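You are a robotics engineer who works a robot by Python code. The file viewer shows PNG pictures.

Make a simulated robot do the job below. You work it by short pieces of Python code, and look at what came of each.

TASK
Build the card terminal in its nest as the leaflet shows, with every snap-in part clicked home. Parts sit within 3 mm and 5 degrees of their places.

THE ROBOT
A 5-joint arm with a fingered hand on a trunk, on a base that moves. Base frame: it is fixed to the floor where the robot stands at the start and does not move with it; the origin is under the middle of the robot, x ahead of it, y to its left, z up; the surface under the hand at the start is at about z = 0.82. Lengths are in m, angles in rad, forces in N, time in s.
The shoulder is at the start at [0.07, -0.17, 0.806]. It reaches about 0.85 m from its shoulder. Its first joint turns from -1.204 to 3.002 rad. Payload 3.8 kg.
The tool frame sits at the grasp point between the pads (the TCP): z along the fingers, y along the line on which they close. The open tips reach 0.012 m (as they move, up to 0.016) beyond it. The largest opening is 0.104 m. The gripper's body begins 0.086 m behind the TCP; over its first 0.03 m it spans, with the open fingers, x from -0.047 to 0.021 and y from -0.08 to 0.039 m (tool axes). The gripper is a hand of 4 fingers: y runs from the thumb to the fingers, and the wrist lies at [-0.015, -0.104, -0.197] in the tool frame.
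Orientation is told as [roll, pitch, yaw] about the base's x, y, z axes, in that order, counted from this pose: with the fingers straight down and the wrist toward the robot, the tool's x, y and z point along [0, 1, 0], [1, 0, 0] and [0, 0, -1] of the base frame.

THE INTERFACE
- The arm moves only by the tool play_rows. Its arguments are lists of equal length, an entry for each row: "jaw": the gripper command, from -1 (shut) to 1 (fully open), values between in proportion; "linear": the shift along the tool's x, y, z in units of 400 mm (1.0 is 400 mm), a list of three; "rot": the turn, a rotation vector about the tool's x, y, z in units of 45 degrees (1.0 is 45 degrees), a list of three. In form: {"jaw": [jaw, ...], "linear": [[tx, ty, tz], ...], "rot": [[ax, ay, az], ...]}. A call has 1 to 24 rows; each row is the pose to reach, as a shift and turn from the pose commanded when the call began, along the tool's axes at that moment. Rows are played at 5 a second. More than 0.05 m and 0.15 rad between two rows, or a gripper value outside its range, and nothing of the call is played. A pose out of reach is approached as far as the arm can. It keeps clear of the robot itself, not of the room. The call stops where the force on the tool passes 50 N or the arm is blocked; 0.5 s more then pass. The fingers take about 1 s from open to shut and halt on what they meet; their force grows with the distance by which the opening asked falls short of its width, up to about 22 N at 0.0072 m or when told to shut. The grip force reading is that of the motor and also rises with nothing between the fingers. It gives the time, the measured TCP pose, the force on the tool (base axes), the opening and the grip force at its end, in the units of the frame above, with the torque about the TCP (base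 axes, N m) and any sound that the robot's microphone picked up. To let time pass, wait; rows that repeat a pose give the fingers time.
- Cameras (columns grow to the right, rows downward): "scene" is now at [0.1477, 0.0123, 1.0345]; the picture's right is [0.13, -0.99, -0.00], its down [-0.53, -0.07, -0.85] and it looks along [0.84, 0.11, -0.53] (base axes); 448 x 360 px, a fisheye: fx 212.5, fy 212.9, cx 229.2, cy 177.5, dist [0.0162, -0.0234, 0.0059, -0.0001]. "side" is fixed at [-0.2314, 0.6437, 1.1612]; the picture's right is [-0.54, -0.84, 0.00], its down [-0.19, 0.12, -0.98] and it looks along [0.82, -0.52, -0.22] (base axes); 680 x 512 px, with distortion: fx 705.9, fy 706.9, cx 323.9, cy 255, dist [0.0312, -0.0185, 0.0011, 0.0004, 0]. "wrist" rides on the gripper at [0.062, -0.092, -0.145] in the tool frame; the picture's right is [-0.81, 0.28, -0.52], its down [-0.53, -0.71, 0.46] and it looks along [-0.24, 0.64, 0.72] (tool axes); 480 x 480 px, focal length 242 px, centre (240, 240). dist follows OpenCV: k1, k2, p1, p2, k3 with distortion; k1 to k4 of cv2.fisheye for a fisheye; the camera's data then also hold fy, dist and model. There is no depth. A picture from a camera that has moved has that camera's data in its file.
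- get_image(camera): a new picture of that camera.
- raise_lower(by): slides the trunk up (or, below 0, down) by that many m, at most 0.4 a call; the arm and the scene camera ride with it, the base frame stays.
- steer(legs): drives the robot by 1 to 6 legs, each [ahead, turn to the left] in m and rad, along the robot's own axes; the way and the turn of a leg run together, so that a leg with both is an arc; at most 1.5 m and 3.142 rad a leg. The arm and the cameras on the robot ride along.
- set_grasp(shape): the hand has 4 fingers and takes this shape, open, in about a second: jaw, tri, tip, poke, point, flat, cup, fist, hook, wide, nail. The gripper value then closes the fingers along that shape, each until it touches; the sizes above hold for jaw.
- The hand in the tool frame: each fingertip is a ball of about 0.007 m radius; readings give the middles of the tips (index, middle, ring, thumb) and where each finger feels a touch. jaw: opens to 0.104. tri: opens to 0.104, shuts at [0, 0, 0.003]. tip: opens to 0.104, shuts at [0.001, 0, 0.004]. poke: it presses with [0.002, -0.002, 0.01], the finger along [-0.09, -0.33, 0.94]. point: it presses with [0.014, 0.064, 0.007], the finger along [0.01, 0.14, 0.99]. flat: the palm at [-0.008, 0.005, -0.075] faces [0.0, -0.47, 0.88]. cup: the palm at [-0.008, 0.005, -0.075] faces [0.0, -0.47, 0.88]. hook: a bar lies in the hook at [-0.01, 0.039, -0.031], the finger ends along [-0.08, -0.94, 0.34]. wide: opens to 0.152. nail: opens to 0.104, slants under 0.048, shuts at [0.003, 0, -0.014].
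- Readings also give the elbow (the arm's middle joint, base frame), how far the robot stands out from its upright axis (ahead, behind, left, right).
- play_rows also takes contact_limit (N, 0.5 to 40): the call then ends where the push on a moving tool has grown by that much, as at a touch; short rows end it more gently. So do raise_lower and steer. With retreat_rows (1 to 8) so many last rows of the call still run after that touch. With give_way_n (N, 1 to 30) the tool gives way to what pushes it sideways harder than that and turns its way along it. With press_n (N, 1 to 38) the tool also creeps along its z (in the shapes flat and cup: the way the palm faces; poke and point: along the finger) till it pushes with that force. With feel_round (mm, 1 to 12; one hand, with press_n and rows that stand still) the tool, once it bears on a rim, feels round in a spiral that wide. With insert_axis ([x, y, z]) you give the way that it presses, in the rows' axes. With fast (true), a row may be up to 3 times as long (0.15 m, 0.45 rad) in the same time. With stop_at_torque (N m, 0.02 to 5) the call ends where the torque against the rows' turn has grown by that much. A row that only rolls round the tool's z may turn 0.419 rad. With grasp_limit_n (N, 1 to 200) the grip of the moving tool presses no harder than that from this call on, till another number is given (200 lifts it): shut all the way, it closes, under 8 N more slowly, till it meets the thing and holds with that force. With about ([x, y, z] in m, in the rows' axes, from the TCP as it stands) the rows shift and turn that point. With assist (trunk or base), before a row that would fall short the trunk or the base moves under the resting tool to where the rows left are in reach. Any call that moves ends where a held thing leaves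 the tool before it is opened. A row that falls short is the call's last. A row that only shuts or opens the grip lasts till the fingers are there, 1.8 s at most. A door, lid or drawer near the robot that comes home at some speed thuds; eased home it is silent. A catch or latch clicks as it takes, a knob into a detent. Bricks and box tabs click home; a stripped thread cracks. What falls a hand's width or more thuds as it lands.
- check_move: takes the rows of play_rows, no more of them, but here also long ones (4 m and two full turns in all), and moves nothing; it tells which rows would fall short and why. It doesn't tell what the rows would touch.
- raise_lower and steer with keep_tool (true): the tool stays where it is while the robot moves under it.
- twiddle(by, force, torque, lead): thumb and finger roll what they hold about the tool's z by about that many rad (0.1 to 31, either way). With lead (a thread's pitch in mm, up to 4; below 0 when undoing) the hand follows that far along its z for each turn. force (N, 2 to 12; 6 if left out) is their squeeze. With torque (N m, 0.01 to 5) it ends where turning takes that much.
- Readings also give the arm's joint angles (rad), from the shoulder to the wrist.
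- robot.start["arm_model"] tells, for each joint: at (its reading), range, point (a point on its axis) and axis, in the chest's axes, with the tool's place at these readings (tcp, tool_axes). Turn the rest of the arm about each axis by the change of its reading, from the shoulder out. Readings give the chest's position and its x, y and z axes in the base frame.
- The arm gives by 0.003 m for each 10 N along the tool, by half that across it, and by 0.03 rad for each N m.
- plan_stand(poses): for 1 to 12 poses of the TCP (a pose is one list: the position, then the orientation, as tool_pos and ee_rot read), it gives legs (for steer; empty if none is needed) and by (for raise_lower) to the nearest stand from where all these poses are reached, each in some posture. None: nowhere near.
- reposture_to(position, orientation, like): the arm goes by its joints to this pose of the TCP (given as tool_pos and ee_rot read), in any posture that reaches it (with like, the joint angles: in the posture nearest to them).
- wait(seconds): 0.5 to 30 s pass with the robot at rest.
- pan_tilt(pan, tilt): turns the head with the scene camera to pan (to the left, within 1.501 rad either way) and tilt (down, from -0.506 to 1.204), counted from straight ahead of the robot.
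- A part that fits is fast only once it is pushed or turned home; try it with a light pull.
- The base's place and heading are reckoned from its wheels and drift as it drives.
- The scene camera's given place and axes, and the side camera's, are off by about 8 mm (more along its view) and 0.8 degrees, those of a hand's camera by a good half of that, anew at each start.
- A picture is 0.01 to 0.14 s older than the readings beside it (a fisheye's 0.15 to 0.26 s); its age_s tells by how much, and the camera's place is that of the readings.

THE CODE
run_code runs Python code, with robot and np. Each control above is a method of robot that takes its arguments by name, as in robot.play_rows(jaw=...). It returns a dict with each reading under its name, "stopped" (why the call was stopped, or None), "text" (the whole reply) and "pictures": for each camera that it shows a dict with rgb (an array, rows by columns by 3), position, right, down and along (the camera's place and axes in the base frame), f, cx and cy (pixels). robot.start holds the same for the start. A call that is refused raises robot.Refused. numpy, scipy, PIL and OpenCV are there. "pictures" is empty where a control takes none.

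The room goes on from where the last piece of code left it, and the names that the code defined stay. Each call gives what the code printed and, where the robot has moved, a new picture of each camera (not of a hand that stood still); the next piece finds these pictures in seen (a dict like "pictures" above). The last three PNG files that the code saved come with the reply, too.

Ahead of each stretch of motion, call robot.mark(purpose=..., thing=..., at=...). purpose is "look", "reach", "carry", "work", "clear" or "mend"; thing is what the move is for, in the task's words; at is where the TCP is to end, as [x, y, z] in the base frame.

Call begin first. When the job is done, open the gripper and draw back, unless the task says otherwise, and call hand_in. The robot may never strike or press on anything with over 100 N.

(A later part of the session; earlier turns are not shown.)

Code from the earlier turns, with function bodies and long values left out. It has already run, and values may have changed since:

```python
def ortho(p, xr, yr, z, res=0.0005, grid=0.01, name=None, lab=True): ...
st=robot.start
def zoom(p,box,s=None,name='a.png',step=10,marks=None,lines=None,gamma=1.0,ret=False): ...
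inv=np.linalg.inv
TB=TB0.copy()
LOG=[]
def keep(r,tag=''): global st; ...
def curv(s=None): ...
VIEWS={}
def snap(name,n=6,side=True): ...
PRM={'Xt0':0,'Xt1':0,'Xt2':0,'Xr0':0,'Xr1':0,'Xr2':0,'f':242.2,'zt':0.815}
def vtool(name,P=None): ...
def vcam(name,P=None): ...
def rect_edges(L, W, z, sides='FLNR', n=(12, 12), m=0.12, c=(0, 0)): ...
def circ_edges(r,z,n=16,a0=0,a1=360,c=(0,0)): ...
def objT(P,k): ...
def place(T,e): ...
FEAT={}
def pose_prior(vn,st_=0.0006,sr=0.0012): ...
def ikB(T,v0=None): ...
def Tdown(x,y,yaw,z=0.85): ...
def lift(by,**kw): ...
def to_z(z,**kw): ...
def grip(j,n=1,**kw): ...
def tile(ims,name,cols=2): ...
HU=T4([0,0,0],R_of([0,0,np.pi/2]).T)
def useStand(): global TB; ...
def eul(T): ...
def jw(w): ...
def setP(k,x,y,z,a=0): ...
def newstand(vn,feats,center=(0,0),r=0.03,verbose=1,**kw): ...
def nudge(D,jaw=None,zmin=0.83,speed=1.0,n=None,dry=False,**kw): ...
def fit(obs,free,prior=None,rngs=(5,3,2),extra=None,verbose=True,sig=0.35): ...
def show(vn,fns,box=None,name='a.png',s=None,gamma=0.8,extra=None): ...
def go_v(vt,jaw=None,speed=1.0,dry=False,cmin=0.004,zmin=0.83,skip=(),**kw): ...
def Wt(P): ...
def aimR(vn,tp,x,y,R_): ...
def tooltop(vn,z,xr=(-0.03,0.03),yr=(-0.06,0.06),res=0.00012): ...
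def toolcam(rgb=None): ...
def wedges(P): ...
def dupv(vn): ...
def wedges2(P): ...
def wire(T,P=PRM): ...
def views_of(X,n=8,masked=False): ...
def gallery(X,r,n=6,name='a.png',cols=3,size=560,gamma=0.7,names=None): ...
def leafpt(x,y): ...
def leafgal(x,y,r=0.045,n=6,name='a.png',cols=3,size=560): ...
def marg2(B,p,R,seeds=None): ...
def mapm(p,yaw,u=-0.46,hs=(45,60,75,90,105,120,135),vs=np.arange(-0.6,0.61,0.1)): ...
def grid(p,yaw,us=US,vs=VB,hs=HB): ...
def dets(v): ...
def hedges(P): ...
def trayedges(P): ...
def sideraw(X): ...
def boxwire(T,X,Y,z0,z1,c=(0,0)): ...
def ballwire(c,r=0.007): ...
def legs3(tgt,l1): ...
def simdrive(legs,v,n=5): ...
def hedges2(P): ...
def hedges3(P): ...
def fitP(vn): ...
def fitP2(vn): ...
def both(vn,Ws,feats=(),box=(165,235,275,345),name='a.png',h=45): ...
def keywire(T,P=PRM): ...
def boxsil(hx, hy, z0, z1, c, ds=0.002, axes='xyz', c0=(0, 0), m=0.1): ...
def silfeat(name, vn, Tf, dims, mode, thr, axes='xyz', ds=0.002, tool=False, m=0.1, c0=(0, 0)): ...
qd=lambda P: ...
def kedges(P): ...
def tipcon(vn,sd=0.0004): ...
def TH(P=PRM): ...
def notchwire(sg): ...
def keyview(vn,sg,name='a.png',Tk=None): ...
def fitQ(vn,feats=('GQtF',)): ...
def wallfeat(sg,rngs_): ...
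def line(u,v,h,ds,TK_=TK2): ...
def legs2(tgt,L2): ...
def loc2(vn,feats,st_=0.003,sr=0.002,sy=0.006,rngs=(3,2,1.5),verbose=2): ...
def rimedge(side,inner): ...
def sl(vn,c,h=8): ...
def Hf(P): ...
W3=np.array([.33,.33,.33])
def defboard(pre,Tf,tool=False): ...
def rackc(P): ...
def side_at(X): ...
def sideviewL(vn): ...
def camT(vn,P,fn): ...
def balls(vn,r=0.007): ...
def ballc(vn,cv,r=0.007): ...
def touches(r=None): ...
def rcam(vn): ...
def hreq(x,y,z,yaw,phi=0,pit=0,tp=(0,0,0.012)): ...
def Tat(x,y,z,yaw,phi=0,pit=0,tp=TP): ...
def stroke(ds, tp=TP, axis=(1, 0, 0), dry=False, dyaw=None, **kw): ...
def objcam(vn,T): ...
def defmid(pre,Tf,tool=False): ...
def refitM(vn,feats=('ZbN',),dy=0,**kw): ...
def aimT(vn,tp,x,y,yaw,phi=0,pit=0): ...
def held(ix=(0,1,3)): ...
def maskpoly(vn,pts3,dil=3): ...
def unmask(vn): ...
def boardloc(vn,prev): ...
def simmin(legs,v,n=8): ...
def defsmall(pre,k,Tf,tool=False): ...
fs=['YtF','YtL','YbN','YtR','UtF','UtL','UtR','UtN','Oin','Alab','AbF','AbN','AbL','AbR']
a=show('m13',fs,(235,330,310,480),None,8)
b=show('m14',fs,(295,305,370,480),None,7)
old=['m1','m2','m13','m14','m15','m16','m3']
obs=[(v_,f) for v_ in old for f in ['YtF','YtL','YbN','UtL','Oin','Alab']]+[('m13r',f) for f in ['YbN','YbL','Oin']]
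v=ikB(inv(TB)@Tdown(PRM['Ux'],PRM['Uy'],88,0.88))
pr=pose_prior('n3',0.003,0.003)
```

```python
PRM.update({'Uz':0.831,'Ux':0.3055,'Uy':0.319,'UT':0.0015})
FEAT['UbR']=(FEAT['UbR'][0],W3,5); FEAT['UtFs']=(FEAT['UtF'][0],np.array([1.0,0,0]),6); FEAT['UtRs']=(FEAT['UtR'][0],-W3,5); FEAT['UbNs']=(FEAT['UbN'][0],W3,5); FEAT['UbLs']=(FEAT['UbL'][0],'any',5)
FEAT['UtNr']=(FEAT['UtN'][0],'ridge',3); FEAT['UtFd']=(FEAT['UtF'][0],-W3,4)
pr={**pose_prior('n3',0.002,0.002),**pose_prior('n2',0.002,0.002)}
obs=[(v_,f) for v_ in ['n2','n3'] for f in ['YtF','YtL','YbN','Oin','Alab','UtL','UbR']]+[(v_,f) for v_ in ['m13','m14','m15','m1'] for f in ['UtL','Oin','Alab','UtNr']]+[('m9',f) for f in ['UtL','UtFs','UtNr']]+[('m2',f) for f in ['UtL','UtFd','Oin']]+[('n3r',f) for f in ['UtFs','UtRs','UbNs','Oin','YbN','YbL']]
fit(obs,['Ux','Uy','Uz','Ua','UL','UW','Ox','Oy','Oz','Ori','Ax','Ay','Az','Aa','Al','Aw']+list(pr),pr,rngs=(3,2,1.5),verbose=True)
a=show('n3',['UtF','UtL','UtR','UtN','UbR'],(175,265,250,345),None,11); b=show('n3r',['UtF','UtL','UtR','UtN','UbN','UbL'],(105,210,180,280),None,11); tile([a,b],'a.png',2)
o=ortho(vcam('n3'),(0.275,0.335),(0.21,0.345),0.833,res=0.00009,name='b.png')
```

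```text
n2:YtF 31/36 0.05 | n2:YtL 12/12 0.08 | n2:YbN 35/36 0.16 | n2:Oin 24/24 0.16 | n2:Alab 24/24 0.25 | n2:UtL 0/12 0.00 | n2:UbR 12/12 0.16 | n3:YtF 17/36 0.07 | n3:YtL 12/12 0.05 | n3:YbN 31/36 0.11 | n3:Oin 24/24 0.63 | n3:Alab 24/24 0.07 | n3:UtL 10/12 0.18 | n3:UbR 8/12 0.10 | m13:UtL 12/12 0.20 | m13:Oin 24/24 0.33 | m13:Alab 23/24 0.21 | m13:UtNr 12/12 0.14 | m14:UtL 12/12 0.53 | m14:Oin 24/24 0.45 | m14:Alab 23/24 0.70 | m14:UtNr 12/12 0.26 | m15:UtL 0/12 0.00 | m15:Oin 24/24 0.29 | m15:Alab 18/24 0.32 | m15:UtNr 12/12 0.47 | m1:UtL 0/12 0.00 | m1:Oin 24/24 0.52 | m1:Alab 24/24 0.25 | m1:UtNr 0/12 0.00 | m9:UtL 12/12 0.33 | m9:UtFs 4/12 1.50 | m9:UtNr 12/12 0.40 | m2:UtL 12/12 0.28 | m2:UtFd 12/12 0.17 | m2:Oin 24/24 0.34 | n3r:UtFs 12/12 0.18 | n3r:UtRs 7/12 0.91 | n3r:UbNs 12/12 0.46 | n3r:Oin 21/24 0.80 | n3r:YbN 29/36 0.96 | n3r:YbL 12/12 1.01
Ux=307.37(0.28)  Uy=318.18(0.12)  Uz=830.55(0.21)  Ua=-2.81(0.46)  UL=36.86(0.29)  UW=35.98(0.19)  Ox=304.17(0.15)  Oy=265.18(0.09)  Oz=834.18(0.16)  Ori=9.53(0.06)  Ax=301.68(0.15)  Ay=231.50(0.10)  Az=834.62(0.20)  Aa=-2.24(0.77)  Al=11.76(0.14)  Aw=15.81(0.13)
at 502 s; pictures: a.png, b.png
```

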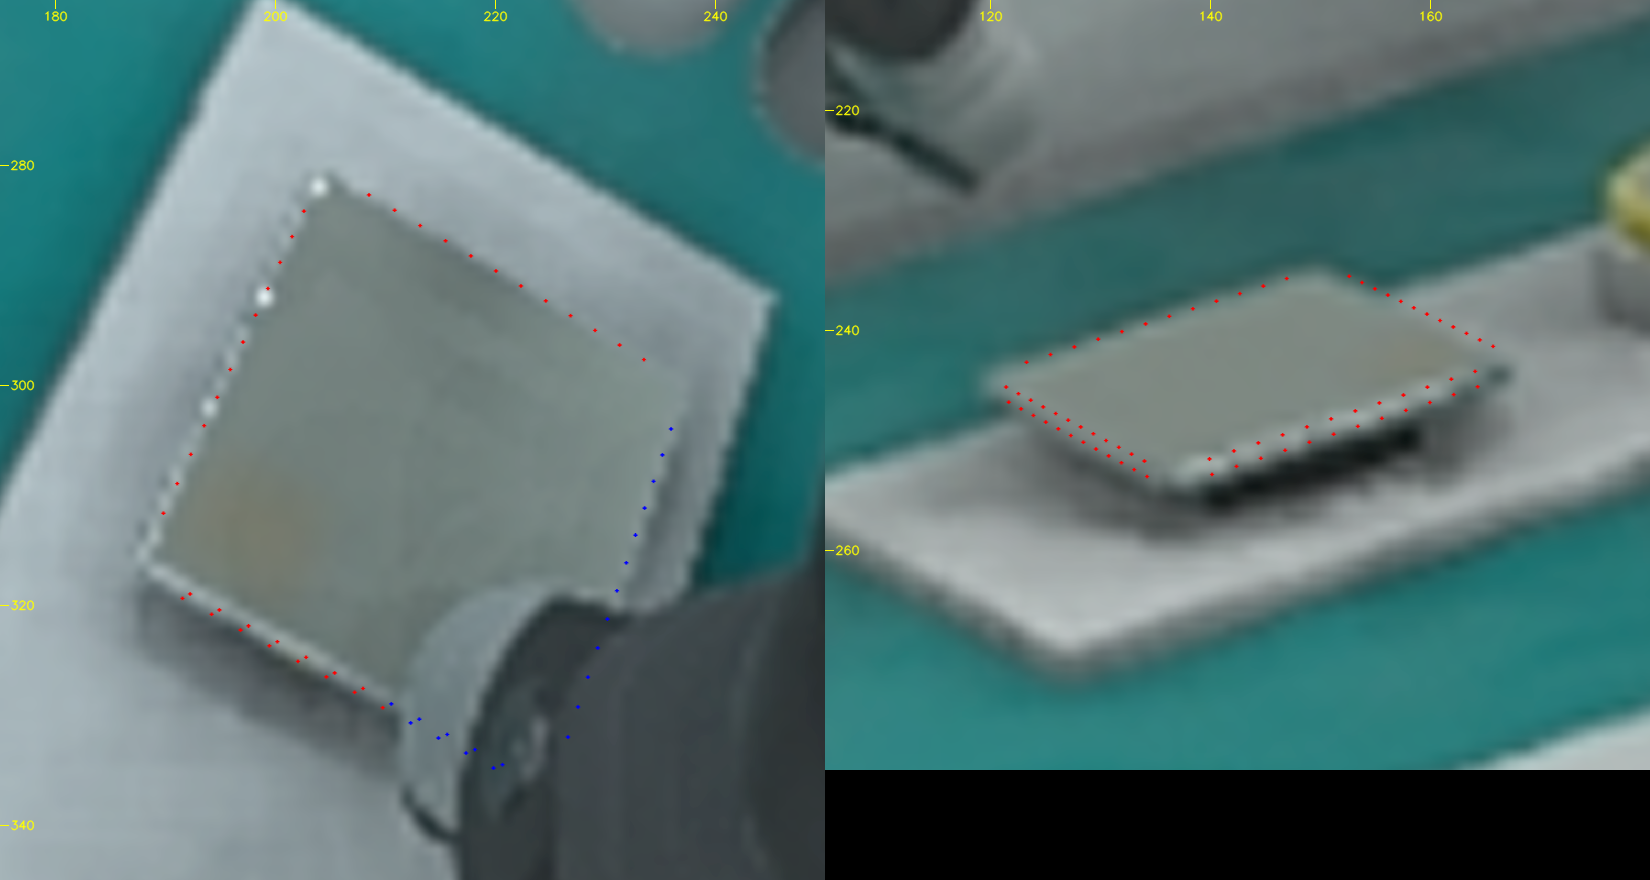

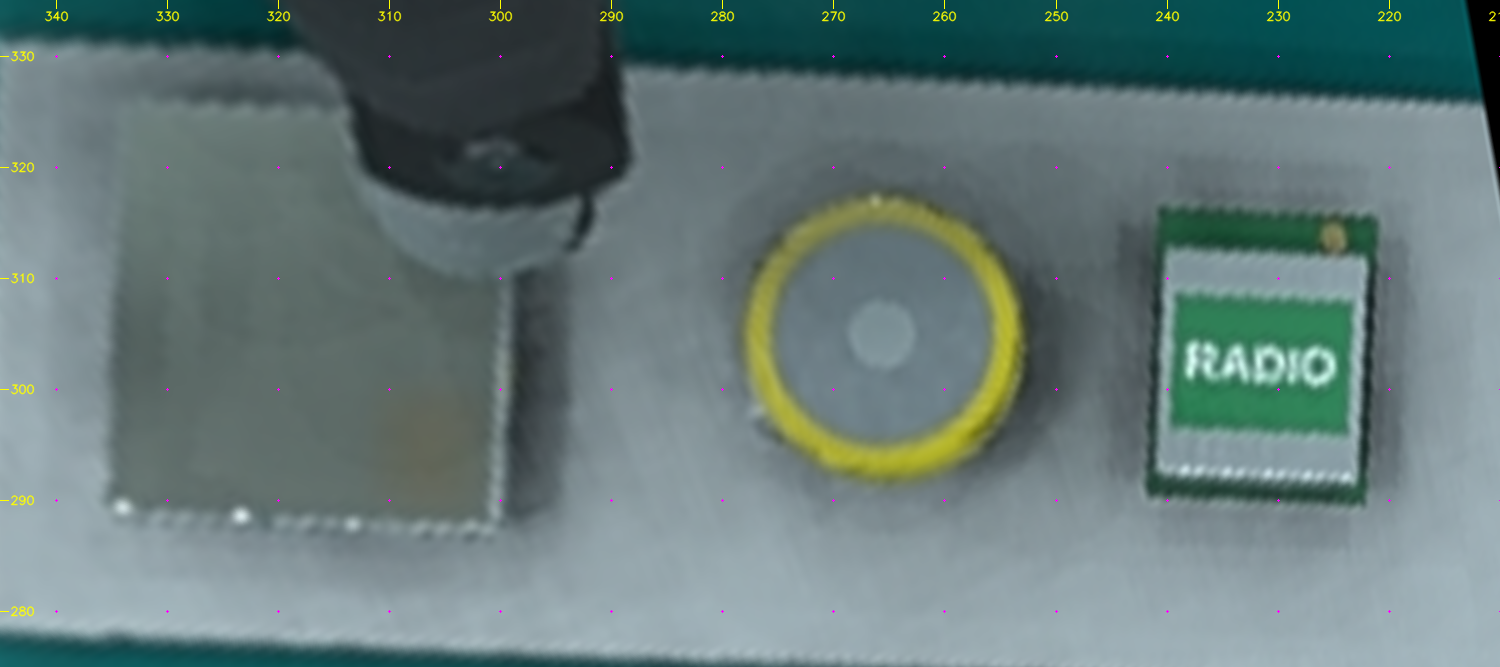

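```python
from PIL import Image
im=VIEWS['n3']['rgb']
Image.fromarray(np.clip(im,0,255).astype(np.uint8)).resize((1440,1440),Image.BICUBIC).save('n3.png')
print(st['text'])
print({k:round(v,4) for k,v in PRM.items() if k[0] in 'UOA' })
```

```text
time: 502.3
tool_pos: [0.669, 0.4861, 0.8733]
ee_rot: [0.0, 0.002, 1.872]
ft_force: [0.9, 0.1, 0.2]
moment: [0.01, 0.0, -0.01]
gripper_width: 0.0398
grip_force: 0.1
shape: tri
fingertips: [[0.0095, 0.0283, 0.0035], [-0.0086, 0.0274, 0.0038], [-0.0254, -0.0058, -0.0557], [-0.0007, -0.0276, 0.0038]]
joint angles: [-0.855, 1.981, 0.0, 1.154, 0.0, 0.728, 1.604]
elbow: [0.5506, 0.2126, 1.2205]
trunk travel left (down, up): [-0.607, 0.333]
robot x, y, heading: [0.0421, 0.108, 1.396]
stands out: [0.546, 0.272, 0.309, 0.668]
chest position: [0.0425, 0.1107, 1.1532]
chest axes: [[0.1792, 0.9838, 0.0002], [-0.9838, 0.1792, 0.0], [-0.0001, -0.0002, 1.0]]
head pan, tilt: [-0.852, 1.051]
{'Ux': np.float64(0.3074), 'Uy': np.float64(0.3182), 'Uz': np.float64(0.8305), 'Ua': np.float64(-0.049), 'Up': 0, 'Ur': 0, 'UL': np.float64(0.0369), 'UW': np.float64(0.036), 'UT': 0.0015, 'Ox': np.float64(0.3042), 'Oy': np.float64(0.2652), 'Oz': np.float64(0.8342), 'Oa': np.float64(0.0), 'Op': 0, 'Or': 0, 'OR': 0.012, 'Ori': np.float64(0.0095), 'OT': 0.003, 'Ax': np.float64(0.3017), 'Ay': np.float64(0.2315), 'Az': np.float64(0.8346), 'Aa': np.float64(-0.0391), 'Ap': 0, 'Ar': 0, 'AL': 0.026, 'AW': 0.02, 'AT': 0.003, 'Al': np.float64(0.0118), 'Aw': np.float64(0.0158), 'Alx': 0.0}
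at 502 s; pictures: n3.png
```

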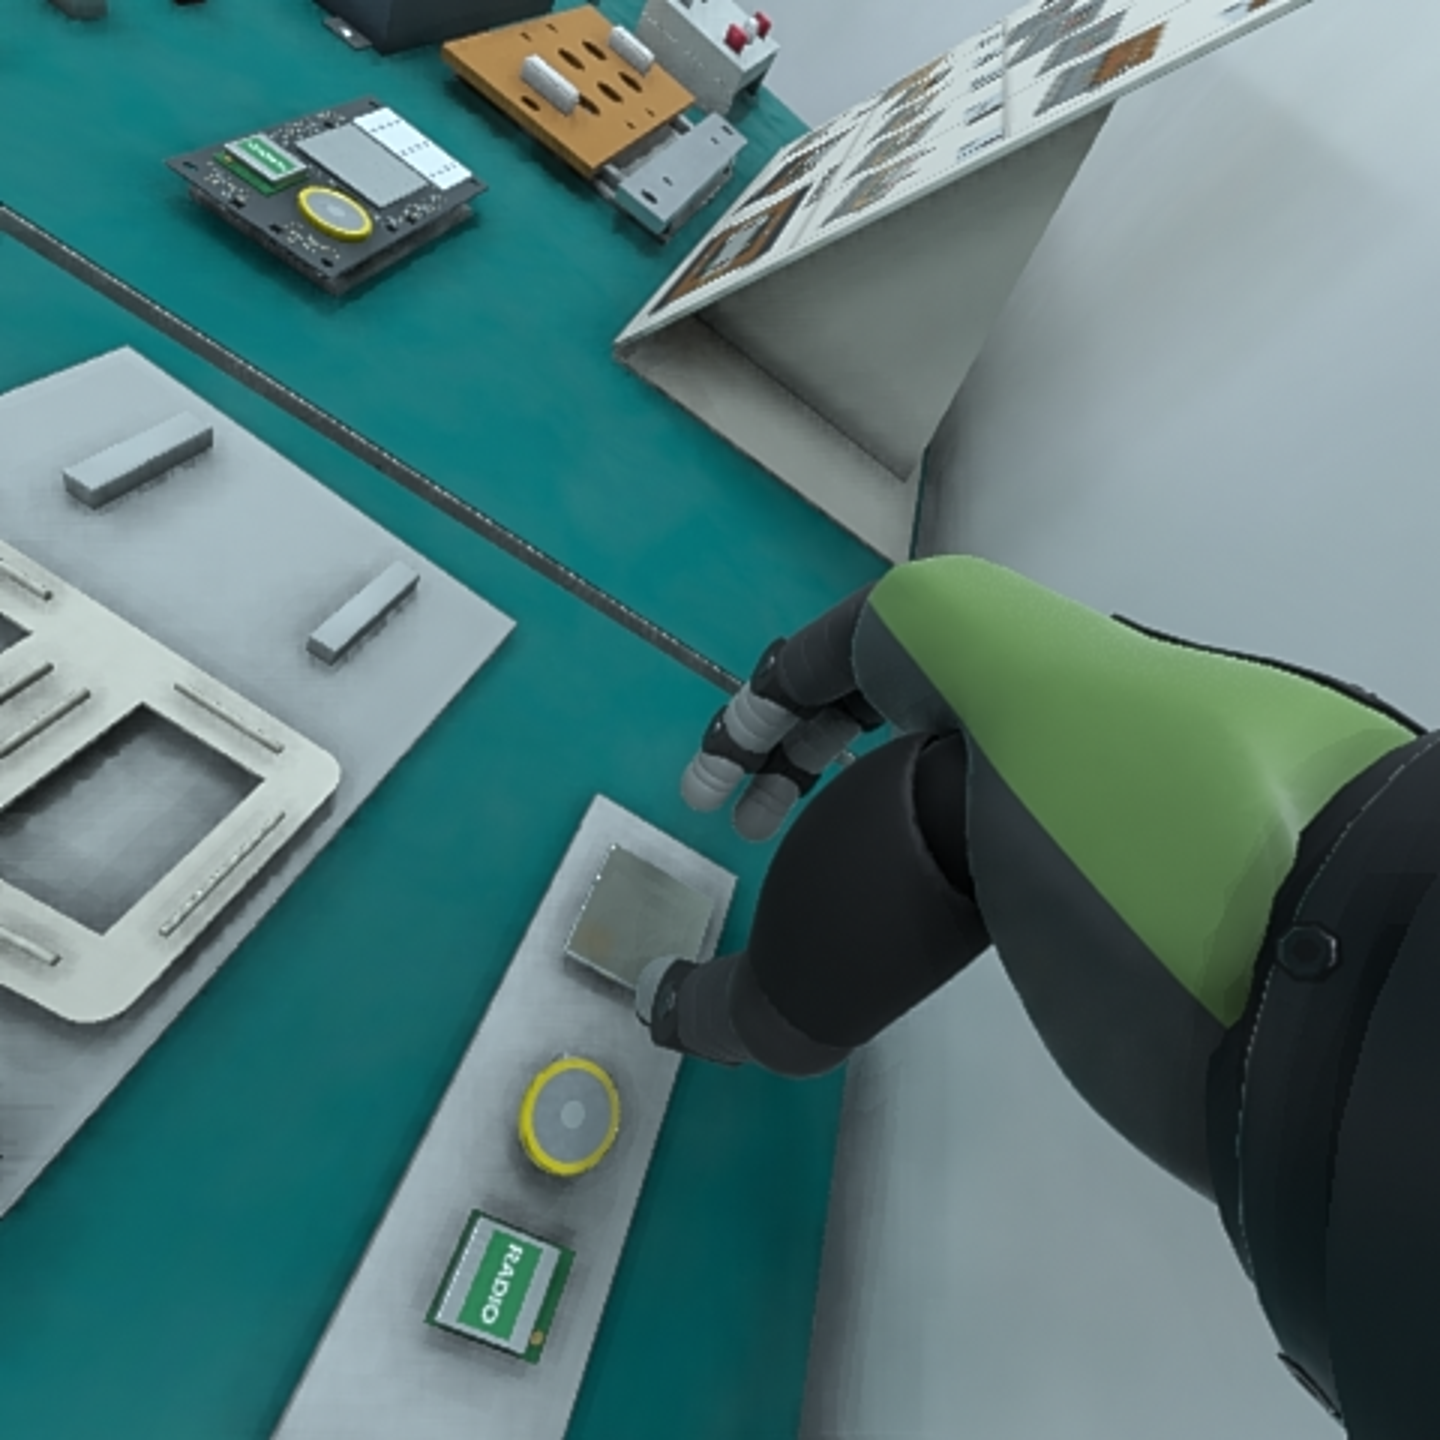

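```python
print(eul(vtool('n3')))
D=aimT('n3',(0,0,0.004),PRM['Ux'],PRM['Uy'],90+np.degrees(PRM['Ua'])+0.3,0,-0.5)
print(nudge(D,dry=True))
robot.mark(purpose='reach',thing='shield can',at=[0.670,0.487,0.837])
nudge(D)
lift(-0.027,contact_limit=3)
snap('n4'); sideviewL('n4')
zoom(VIEWS['n4'],(160,220,300,380),name='a.png')
```

```text
[305.89 317.78 871.91] mm [-179.88   -0.    177.95] deg
nudge mm [1.47 0.37 2.56] chest off 1.8
0.002563549256097808
nudge mm [1.47 0.37 2.56] chest off 1.8
t 502.9 stop None | tcp [308.5 316.8 874.3] rpy [-0.11 -0.69 87.53] | F [-0.9, -0.7, -0.9] M [-0.05, 0.02, 0.04] | w 0.0398 gf 0.0 | base [-409.1  170.1] 60.3 chest 1.1532
   >> joints allow a turn about the tool's z of: [0.0, 0.0]
t 505.1 stop None | tcp [307.6 316.  847. ] rpy [-0.11 -0.57 87.53] | F [0.4, -0.6, -0.2] M [0.01, -0.03, 0.02] | w 0.0398 gf 0.0 | base [-409.   169.9] 60.3 chest 1.128
at 505 s; pictures: scene, wrist, side, a.png
```

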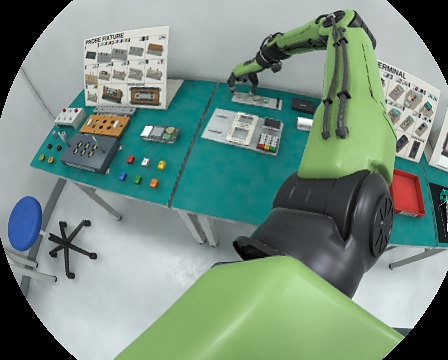

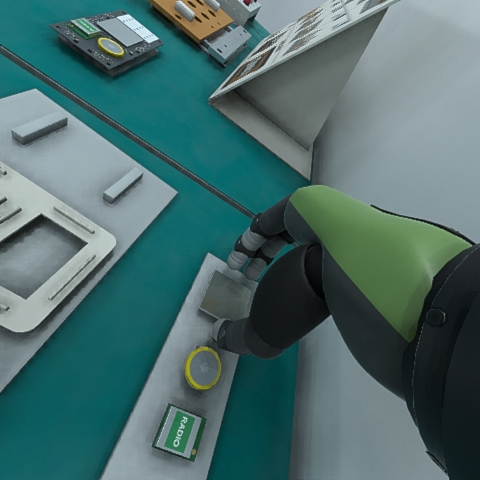

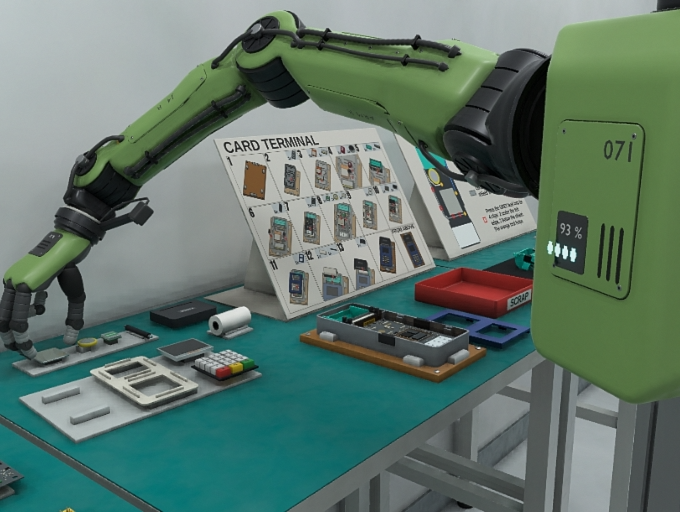

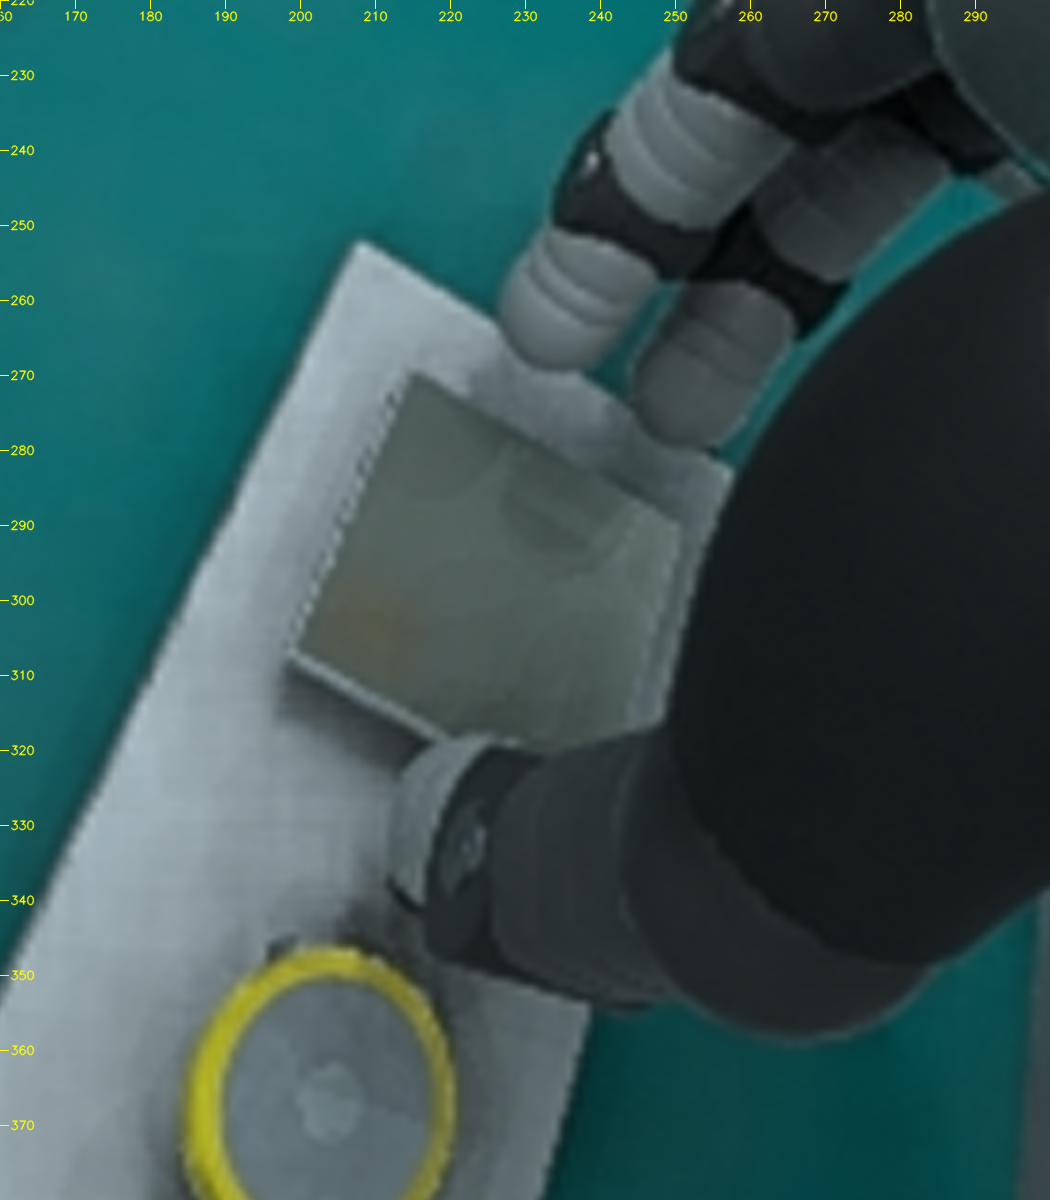

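```python
for k in pose_prior('n4'): PRM[k]=PRM[k.replace('n4','n3')]
vp={k:(PRM[k],s_) for k,(m_,s_) in pose_prior('n4',0.002,0.002).items()}
fs=['ZbN','ZtL','ZtF','YtF','YtL','YbN','Alab','Oin']
fit([('n4',f) for f in fs],list(vp),vp,rngs=(3,2,1.5),verbose=2)
fit([(v,f) for v in ['n3','n4'] for f in ['UtL','UbR','UtNr']]+[('n4r','UtFs'),('n4r','UtRs')],['Ux','Uy','Ua'],rngs=(2,1.5),verbose=2)
print(eul(inv(HU)@inv(vtool('n4'))@objT(PRM,'U')))
show('n4',['UtL','UbR','UtNr','UtF','Oin'],box=(170,240,280,390),name='a.png')
zoom(VIEWS['n4']['side'],(0,300,140,400),name='b.png')
```

```text
n4:ZbN 0/30 0.00 | n4:ZtL 30/30 0.10 | n4:ZtF 22/30 0.32 | n4:YtF 14/36 0.11 | n4:YtL 4/12 0.11 | n4:YbN 30/36 0.36 | n4:Alab 24/24 0.14 | n4:Oin 24/24 0.83
n4.t0=-0.53(0.09)  n4.t1=1.28(0.08)  n4.t2=0.13(0.17)  n4.r0=-0.15(0.09)  n4.r1=-0.08(0.08)  n4.r2=0.10(0.06)
n3:UtL 11/12 0.32 | n3:UbR 8/12 0.12 | n3:UtNr 8/12 0.16 | n4:UtL 8/12 0.31 | n4:UbR 6/12 0.11 | n4:UtNr 4/12 0.81 | n4r:UtFs 9/12 0.32 | n4r:UtRs 7/12 0.92
Ux=307.03(0.19)  Uy=318.33(0.13)  Ua=-2.72(0.82)
[ -0.14   0.95 -16.55] mm [-0.43  0.2  -0.35] deg
at 505 s; pictures: a.png, b.png
```

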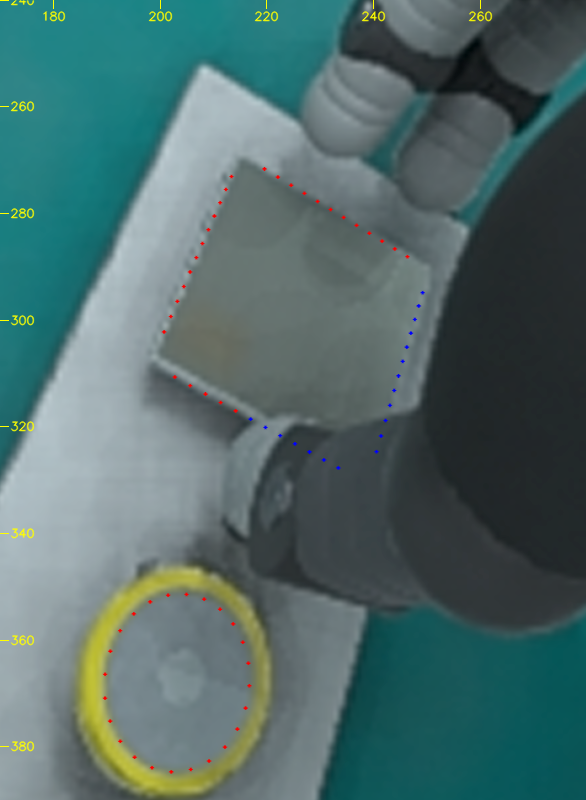

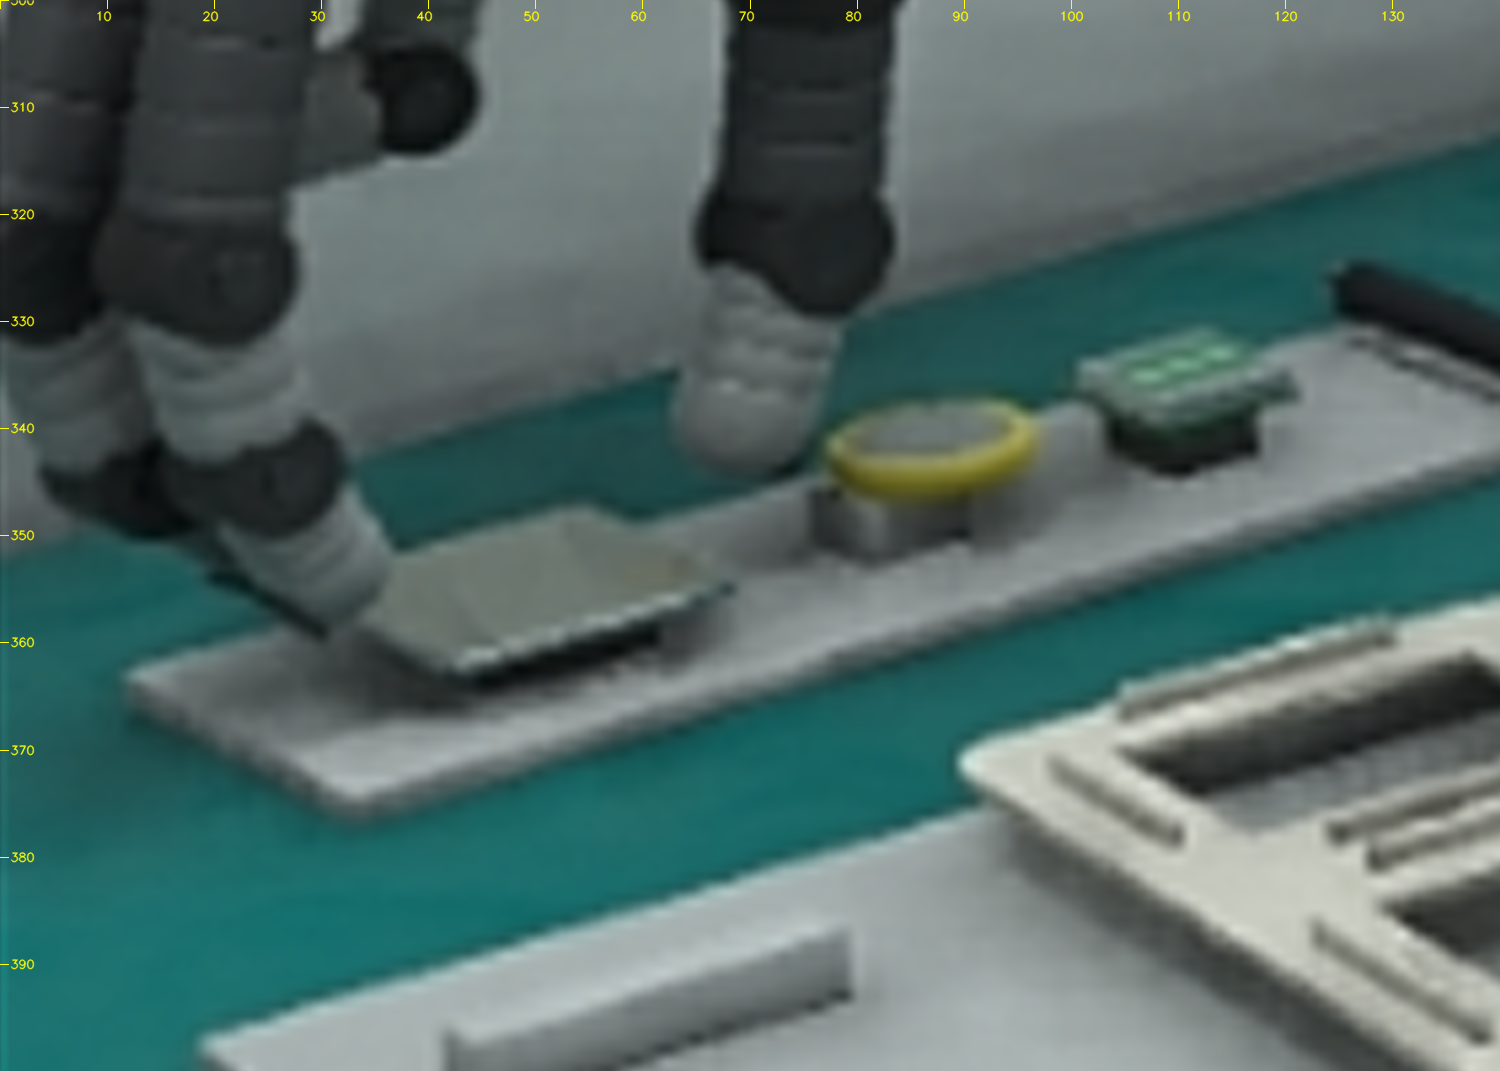

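```python
lift(-0.016,contact_limit=2)
print(touches())
snap('n5'); sideviewL('n5')
zoom(VIEWS['n5'],(170,220,290,370),name='a.png')
zoom(VIEWS['n5']['side'],(0,300,140,400),name='b.png')
```

```text
t 506.7 stop the force on the tool changed by as much as was asked; the commanded pose is now the measured one | tcp [307.9 316.9 836.4] rpy [-0.11 -0.46 87.64] | F [0.6, 0.3, -0.1] M [0.0, -0.01, -0.05] | w 0.0402 gf 0.1 | base [-409.   169.6] 60.33 chest 1.1151
   >> stopped: the force on the tool changed by as much as was asked; the commanded pose is now the measured one
[None, None, None, None]
at 507 s; pictures: scene, wrist, side, a.png, b.png
```

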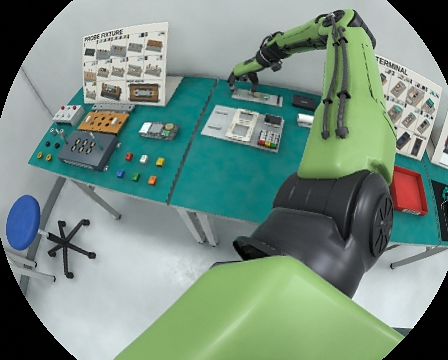

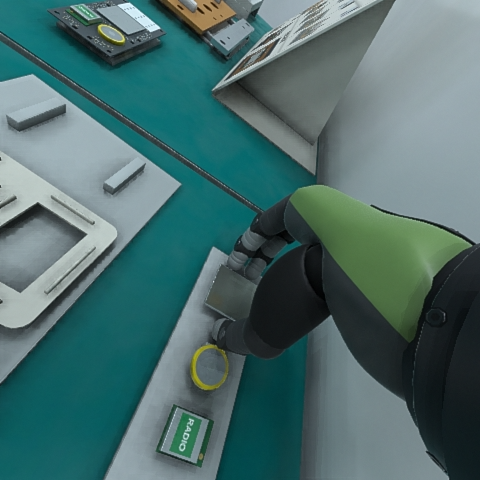

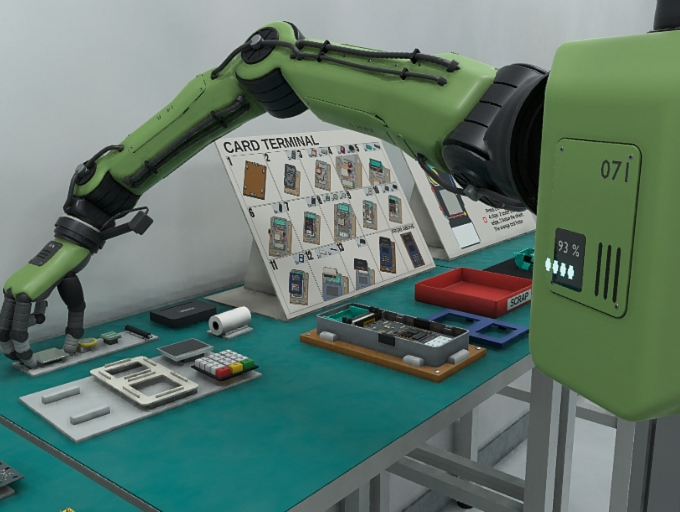

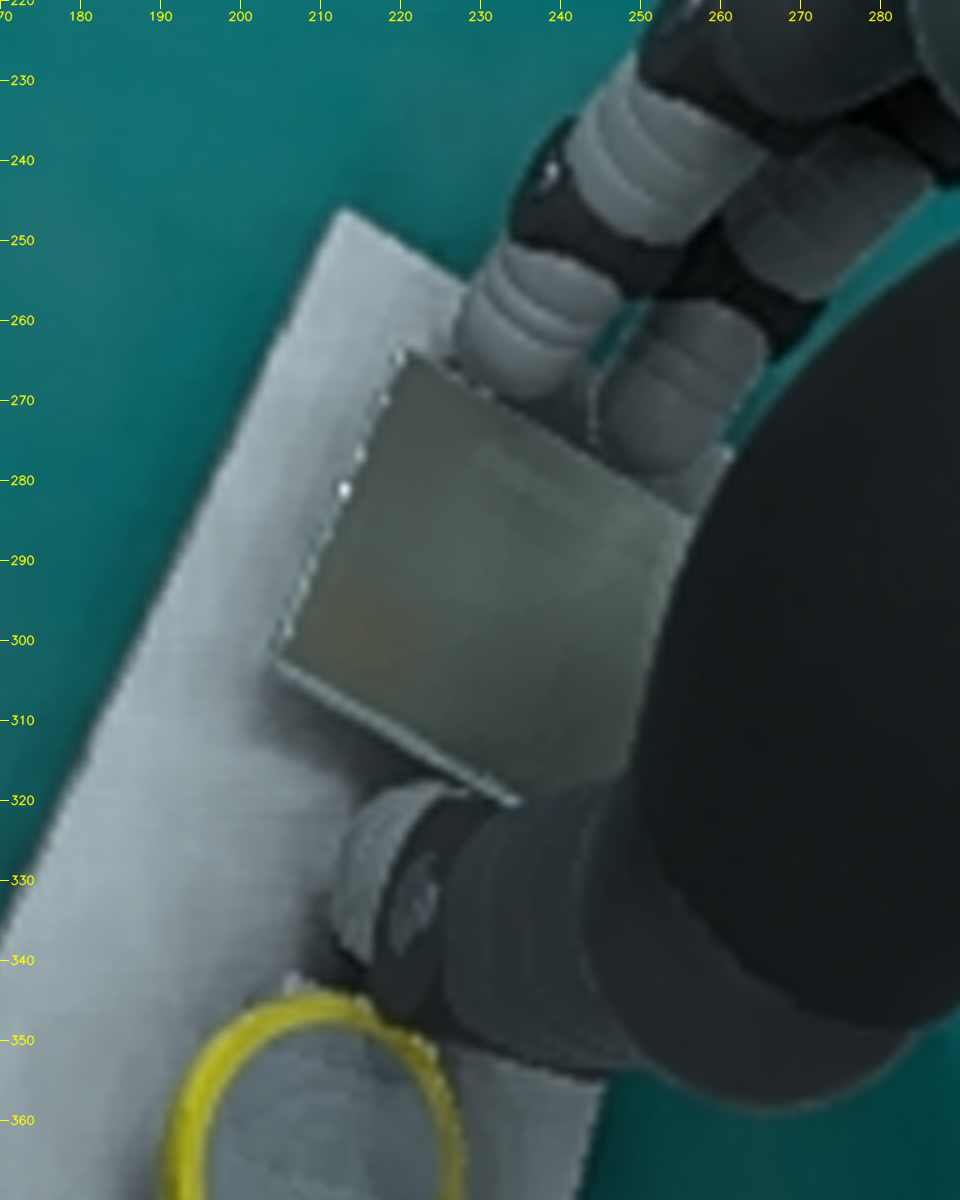

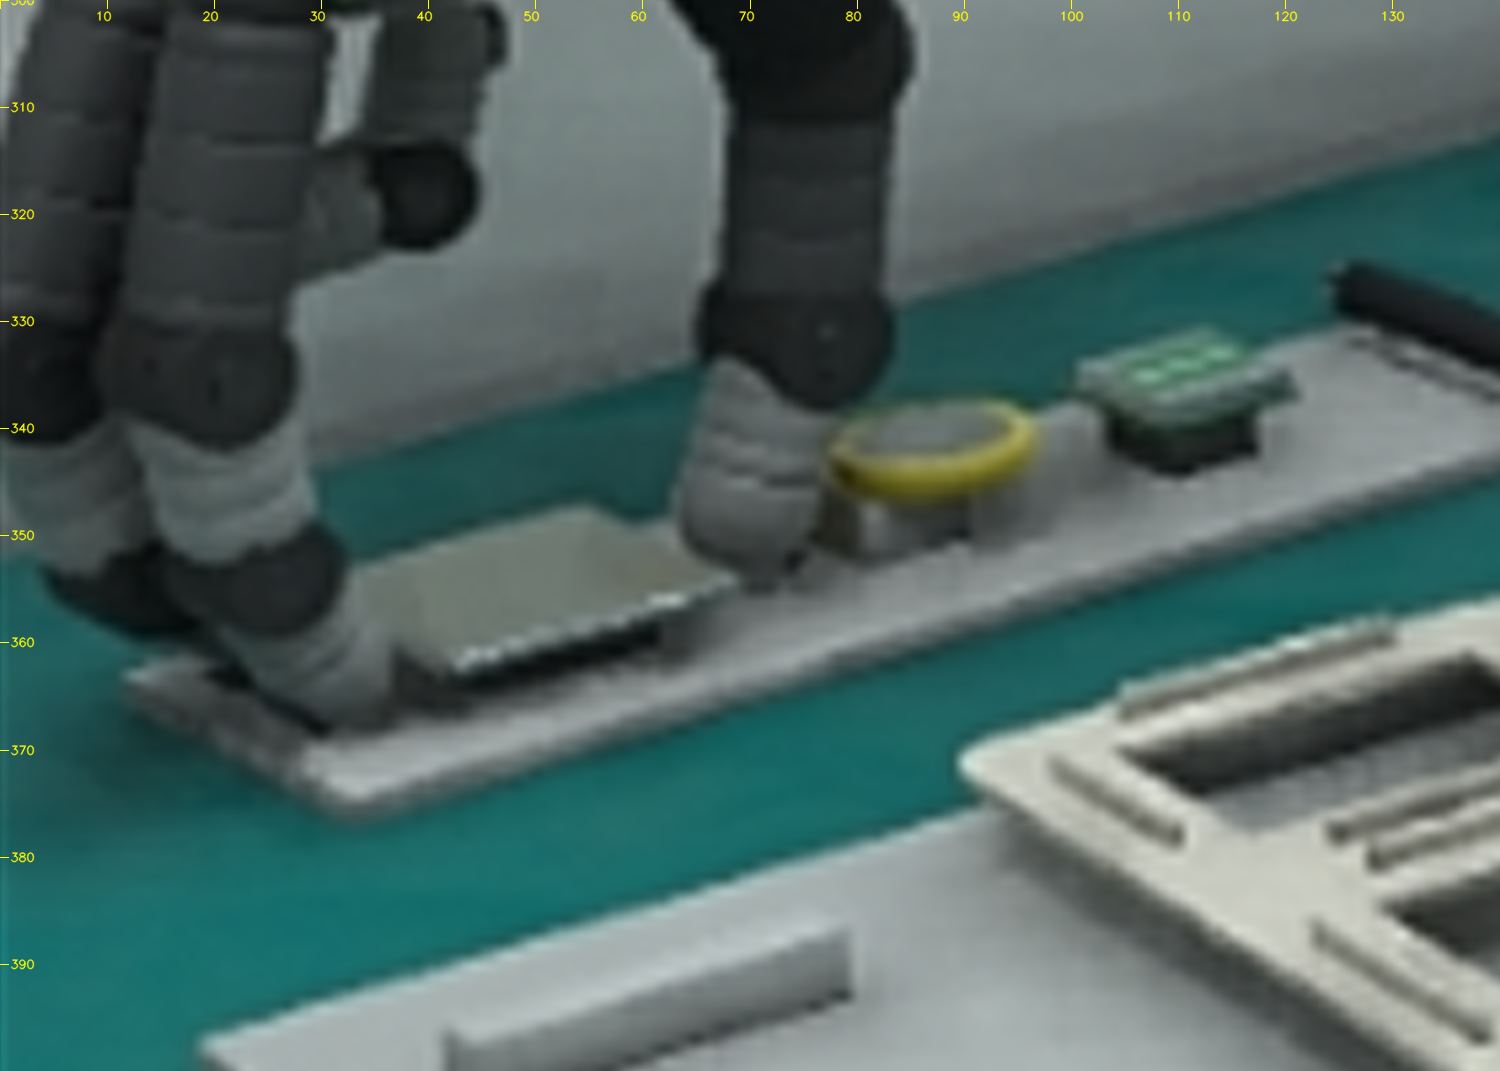

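```python
for i,(tag,r) in enumerate(LOG):
    if i>len(LOG)-75 and r.get('shape')=='tri':
        t=touches(r)
        if any(x is not None for x in t) or r['stopped']:
            print(i,tag,r['time'],r['tool_pos'][2],r['gripper_width'],r['grip_force'],(r['stopped'] or '')[:20],t)
print(PRM['Mz'],PRM['Gz'],PRM['Gr'],PRM['Gp'])
for k in pose_prior('n5'): PRM[k]=PRM[k.replace('n5','n4')]
vp={k:(PRM[k],s_) for k,(m_,s_) in pose_prior('n5',0.002,0.002).items()}
fs=['ZtL','ZtF','YtF','YtL','YbN','Alab','Oin']
fit([('n5',f) for f in fs],list(vp),vp,rngs=(3,2,1.5),verbose=2)
print(eul(inv(HU)@inv(vtool('n5'))@objT(PRM,'U')))
print(st['text'])
```

```text
202 grip 375.3 0.8367 0.054 4.5  [[0.0095, 0.0326, -0.0047], None, None, [0.0008, -0.031, 0.0054]]
203 wait 375.8 0.8371 0.0461 5.1  [[0.01, 0.0321, -0.0113], None, None, [0.0003, -0.0245, 0.0026]]
204 wait 376.3 0.8367 0.0431 5.6  [[0.0103, 0.0322, -0.0189], None, None, [0.0011, -0.0228, 0.0036]]
208 trunk 383.1 0.8375 0.0658 0.0 the force on the too [None, None, None, [0.0042, -0.0459, 0.0119]]
209 grip 384.4 0.8375 0.0575 2.5  [[0.0082, 0.0277, 0.0043], [-0.0089, 0.0276, 0.0051], None, [0.0008, -0.0361, 0.0061]]
210 wait 384.9 0.8375 0.0575 2.8  [[0.0079, 0.0276, 0.0053], [-0.0082, 0.0281, 0.0045], None, [0.0008, -0.036, 0.0062]]
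211 wait 385.4 0.8375 0.0575 3.5  [[0.0083, 0.028, 0.0049], [-0.0087, 0.0284, 0.0053], None, [0.0007, -0.0346, 0.0059]]
212 trunk 386.4 0.8418 0.0567 2.8  [[0.0085, 0.0283, 0.0063], [-0.0082, 0.0279, 0.0048], None, [0.0003, -0.0321, 0.003]]
213 wait 387.0 0.8421 0.0567 3.0  [[0.0084, 0.0279, 0.0062], [-0.0088, 0.0276, 0.0055], None, [0.0001, -0.0319, 0.0029]]
214 wait 389.0 0.842 0.0567 2.9  [[0.0087, 0.028, 0.0062], [-0.0095, 0.0277, 0.005], None, [0.0006, -0.0318, 0.0032]]
215 trunk 391.9 1.0437 0.0567 2.5  [[0.009, 0.028, 0.0057], [-0.0089, 0.0293, 0.0064], None, [-0.0014, -0.031, 0.0027]]
216 rows 393.8 0.9605 0.0388 0.0 stopped in row 8: th [None, None, None, None]
219 trunk 399.1 0.8528 0.0 10.2 the force on the too [None, None, None, None]
223 trunk 406.4 0.8512 0.0 10.0 the force on the too [None, None, None, None]
227 trunk 421.5 0.8519 0.0 9.7 the force on the too [None, None, None, None]
229 trunk 428.1 0.8516 0.0 9.7  [None, None, None, [0.0012, -0.0042, 0.0075]]
230 wait 428.9 0.8516 0.0 10.5  [None, None, None, [0.001, -0.0046, 0.007]]
235 trunk 450.9 0.851 0.0657 0.0 the force on the too [None, None, None, None]
236 rows 453.2 0.8425 0.066 0.1  [None, None, None, [0.0011, -0.042, 0.0113]]
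237 rows 455.1 0.8386 0.0667 0.1  [None, None, None, [0.0008, -0.041, 0.0077]]
238 rows 456.1 0.8413 0.0652 0.0  [None, None, None, [0.0033, -0.0437, 0.0103]]
242 trunk 461.4 0.8362 0.0659 0.1 the force on the too [None, None, None, [0.0042, -0.0455, 0.0119]]
243 grip 462.7 0.8363 0.057 3.2  [[0.0088, 0.0282, 0.0038], [-0.0093, 0.0288, 0.0039], None, [0.002, -0.0369, 0.0071]]
244 wait 463.2 0.8363 0.057 2.9  [[0.0094, 0.0283, 0.0041], [-0.0084, 0.0284, 0.0041], None, [0.0018, -0.0365, 0.0072]]
245 trunk 464.1 0.8411 0.0567 3.3  [[0.0091, 0.029, 0.0048], [-0.0089, 0.0277, 0.0041], None, [-0.0003, -0.03, 0.0034]]
246 grip 464.8 0.8411 0.0558 5.0  [[0.0092, 0.0291, 0.0042], [-0.0087, 0.0295, 0.0039], None, [-0.0016, -0.0309, 0.003]]
247 wait 465.6 0.8412 0.0557 5.1  [[0.0096, 0.0286, 0.0022], [-0.0088, 0.0288, 0.004], None, [-0.0009, -0.0307, 0.003]]
248 wait 466.1 0.8412 0.0548 5.5  [[0.0102, 0.029, 0.0026], [-0.0081, 0.0284, 0.0037], None, [0.0006, -0.0308, 0.0029]]
249 wait 466.6 0.8411 0.0548 5.7  [[0.0099, 0.0296, 0.0026], [-0.0083, 0.0289, 0.0034], None, [0.0014, -0.0315, 0.0036]]
250 wait 467.6 0.8411 0.0555 5.7  [[0.0094, 0.0294, 0.0046], [-0.0077, 0.028, 0.0038], None, [0.0003, -0.0309, 0.0033]]
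251 trunk 468.7 0.8744 0.0555 5.2  [[0.0088, 0.0293, 0.0036], [-0.0086, 0.0286, 0.0038], None, [0.0001, -0.0311, 0.0027]]
252 steer 470.8 0.8751 0.0551 5.1  [[0.0091, 0.0297, 0.0036], [-0.0083, 0.028, 0.0037], None, [-0.0002, -0.0314, 0.0024]]
253 trunk 472.1 0.937 0.0554 5.5  [[0.0095, 0.0289, 0.0045], [-0.0089, 0.0277, 0.0042], None, [-0.0011, -0.0309, 0.0032]]
254 rows 476.3 0.8829 0.0551 5.7  [[0.0088, 0.0299, 0.0039], [-0.0085, 0.0273, 0.0037], None, [-0.0014, -0.0306, 0.0026]]
255 rows 477.1 0.8892 0.0551 6.2  [[0.009, 0.0294, 0.0043], [-0.0083, 0.028, 0.0043], None, [-0.0005, -0.0311, 0.0033]]
256 trunk 478.7 0.8707 0.0551 5.5  [[0.0086, 0.0296, 0.0038], [-0.0085, 0.0285, 0.0031], None, [-0.001, -0.0311, 0.0036]]
257 rows 479.4 0.8703 0.0551 5.7  [[0.009, 0.0294, 0.0039], [-0.0099, 0.0288, 0.004], None, [-0.0013, -0.0299, 0.0036]]
258 trunk 480.0 0.8677 0.0546 5.4  [[0.0083, 0.03, 0.0041], [-0.0082, 0.0283, 0.004], None, [-0.0007, -0.0311, 0.003]]
263 trunk 487.4 0.8607 0.0 14.2 the force on the too [None, None, None, None]
264 trunk 489.0 0.86 0.0 14.4  [[0.0054, 0.0025, 0.008], None, None, None]
274 trunk 506.7 0.8365 0.0402 0.1 the force on the too [None, None, None, None]
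0.8316975366062018 -0.0024034513594811307 -0.02246870286888458 0.030921736218724023
n5:ZtL 30/30 0.09 | n5:ZtF 21/30 0.24 | n5:YtF 14/36 0.10 | n5:YtL 2/12 0.16 | n5:YbN 30/36 0.41 | n5:Alab 24/24 0.22 | n5:Oin 24/24 0.97
n5.t0=-0.02(0.08)  n5.t1=0.90(0.07)  n5.t2=-1.06(0.16)  n5.r0=-0.17(0.09)  n5.r1=-0.10(0.08)  n5.r2=-0.02(0.06)
[-0.92  0.45 -4.75] mm [-0.29  0.22 -0.35] deg
time: 506.7
tool_pos: [0.6708, 0.487, 0.8365]
ee_rot: [-0.002, -0.008, 1.867]
ft_force: [0.6, 0.3, -0.1]
moment: [0.0, -0.01, -0.05]
gripper_width: 0.0402
grip_force: 0.1
shape: tri
fingertips: [[0.0095, 0.0283, 0.0035], [-0.0086, 0.0274, 0.0038], [-0.0254, -0.0058, -0.0557], [-0.0007, -0.0276, 0.0038]]
joint angles: [-0.848, 1.974, 0.0, 1.157, 0.0, 0.717, 1.602]
elbow: [0.5496, 0.2094, 1.1809]
trunk travel left (down, up): [-0.569, 0.371]
robot x, y, heading: [0.0421, 0.108, 1.396]
stands out: [0.547, 0.272, 0.309, 0.668]
chest position: [0.0427, 0.1113, 1.1151]
chest axes: [[0.1792, 0.9838, 0.0], [-0.9838, 0.1792, 0.0003], [0.0004, 0.0, 1.0]]
head pan, tilt: [-0.852, 1.051]
stopped: the force on the tool changed by as much as was asked; the commanded pose is now the measured one
at 507 s; pictures: none, as the robot has not moved
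```

```python
grip(-1,1,grasp_limit_n=3); print(touches())
r=keep(robot.wait(seconds=0.5),'wait'); print(touches(),r['grip_force'],r['gripper_width'],r['ft_force'])
snap('n6'); sideviewL('n6')
zoom(VIEWS['n6'],(170,220,290,370),name='a.png')
zoom(VIEWS['n6']['side'],(0,300,140,400),name='b.png')
```

```text
t 507.4 stop None | tcp [307.5 317.  836.6] rpy [-0.11 -0.57 87.64] | F [0.3, -0.7, 0.1] M [0.0, -0.03, 0.03] | w 0.0349 gf 3.3 | base [-409.1  169.3] 60.35 chest 1.115
   >> mean force: [0.24, -0.45, 0.89]
   >> touch: [[0.0091, 0.017, 0.0039], [-0.0094, 0.0168, 0.004], -, [0.001, -0.0211, 0.0056]]
   >> joints allow a turn about the tool's z of: [0.0, 0.0]
   tips [[0.0094, 0.0237, 0.0045], [-0.0091, 0.0235, 0.0037], [-0.025, -0.0078, -0.0567], [-0.0004, -0.0265, 0.0026]]
[[0.0091, 0.017, 0.0039], [-0.0094, 0.0168, 0.004], None, [0.001, -0.0211, 0.0056]]
[[0.0094, 0.017, 0.0039], [-0.0084, 0.0181, 0.0046], None, [0.0005, -0.0224, 0.0073]] 2.8 0.0327 [-0.9, -0.4, 2.3]
at 508 s; pictures: scene, wrist, side, a.png, b.png
```

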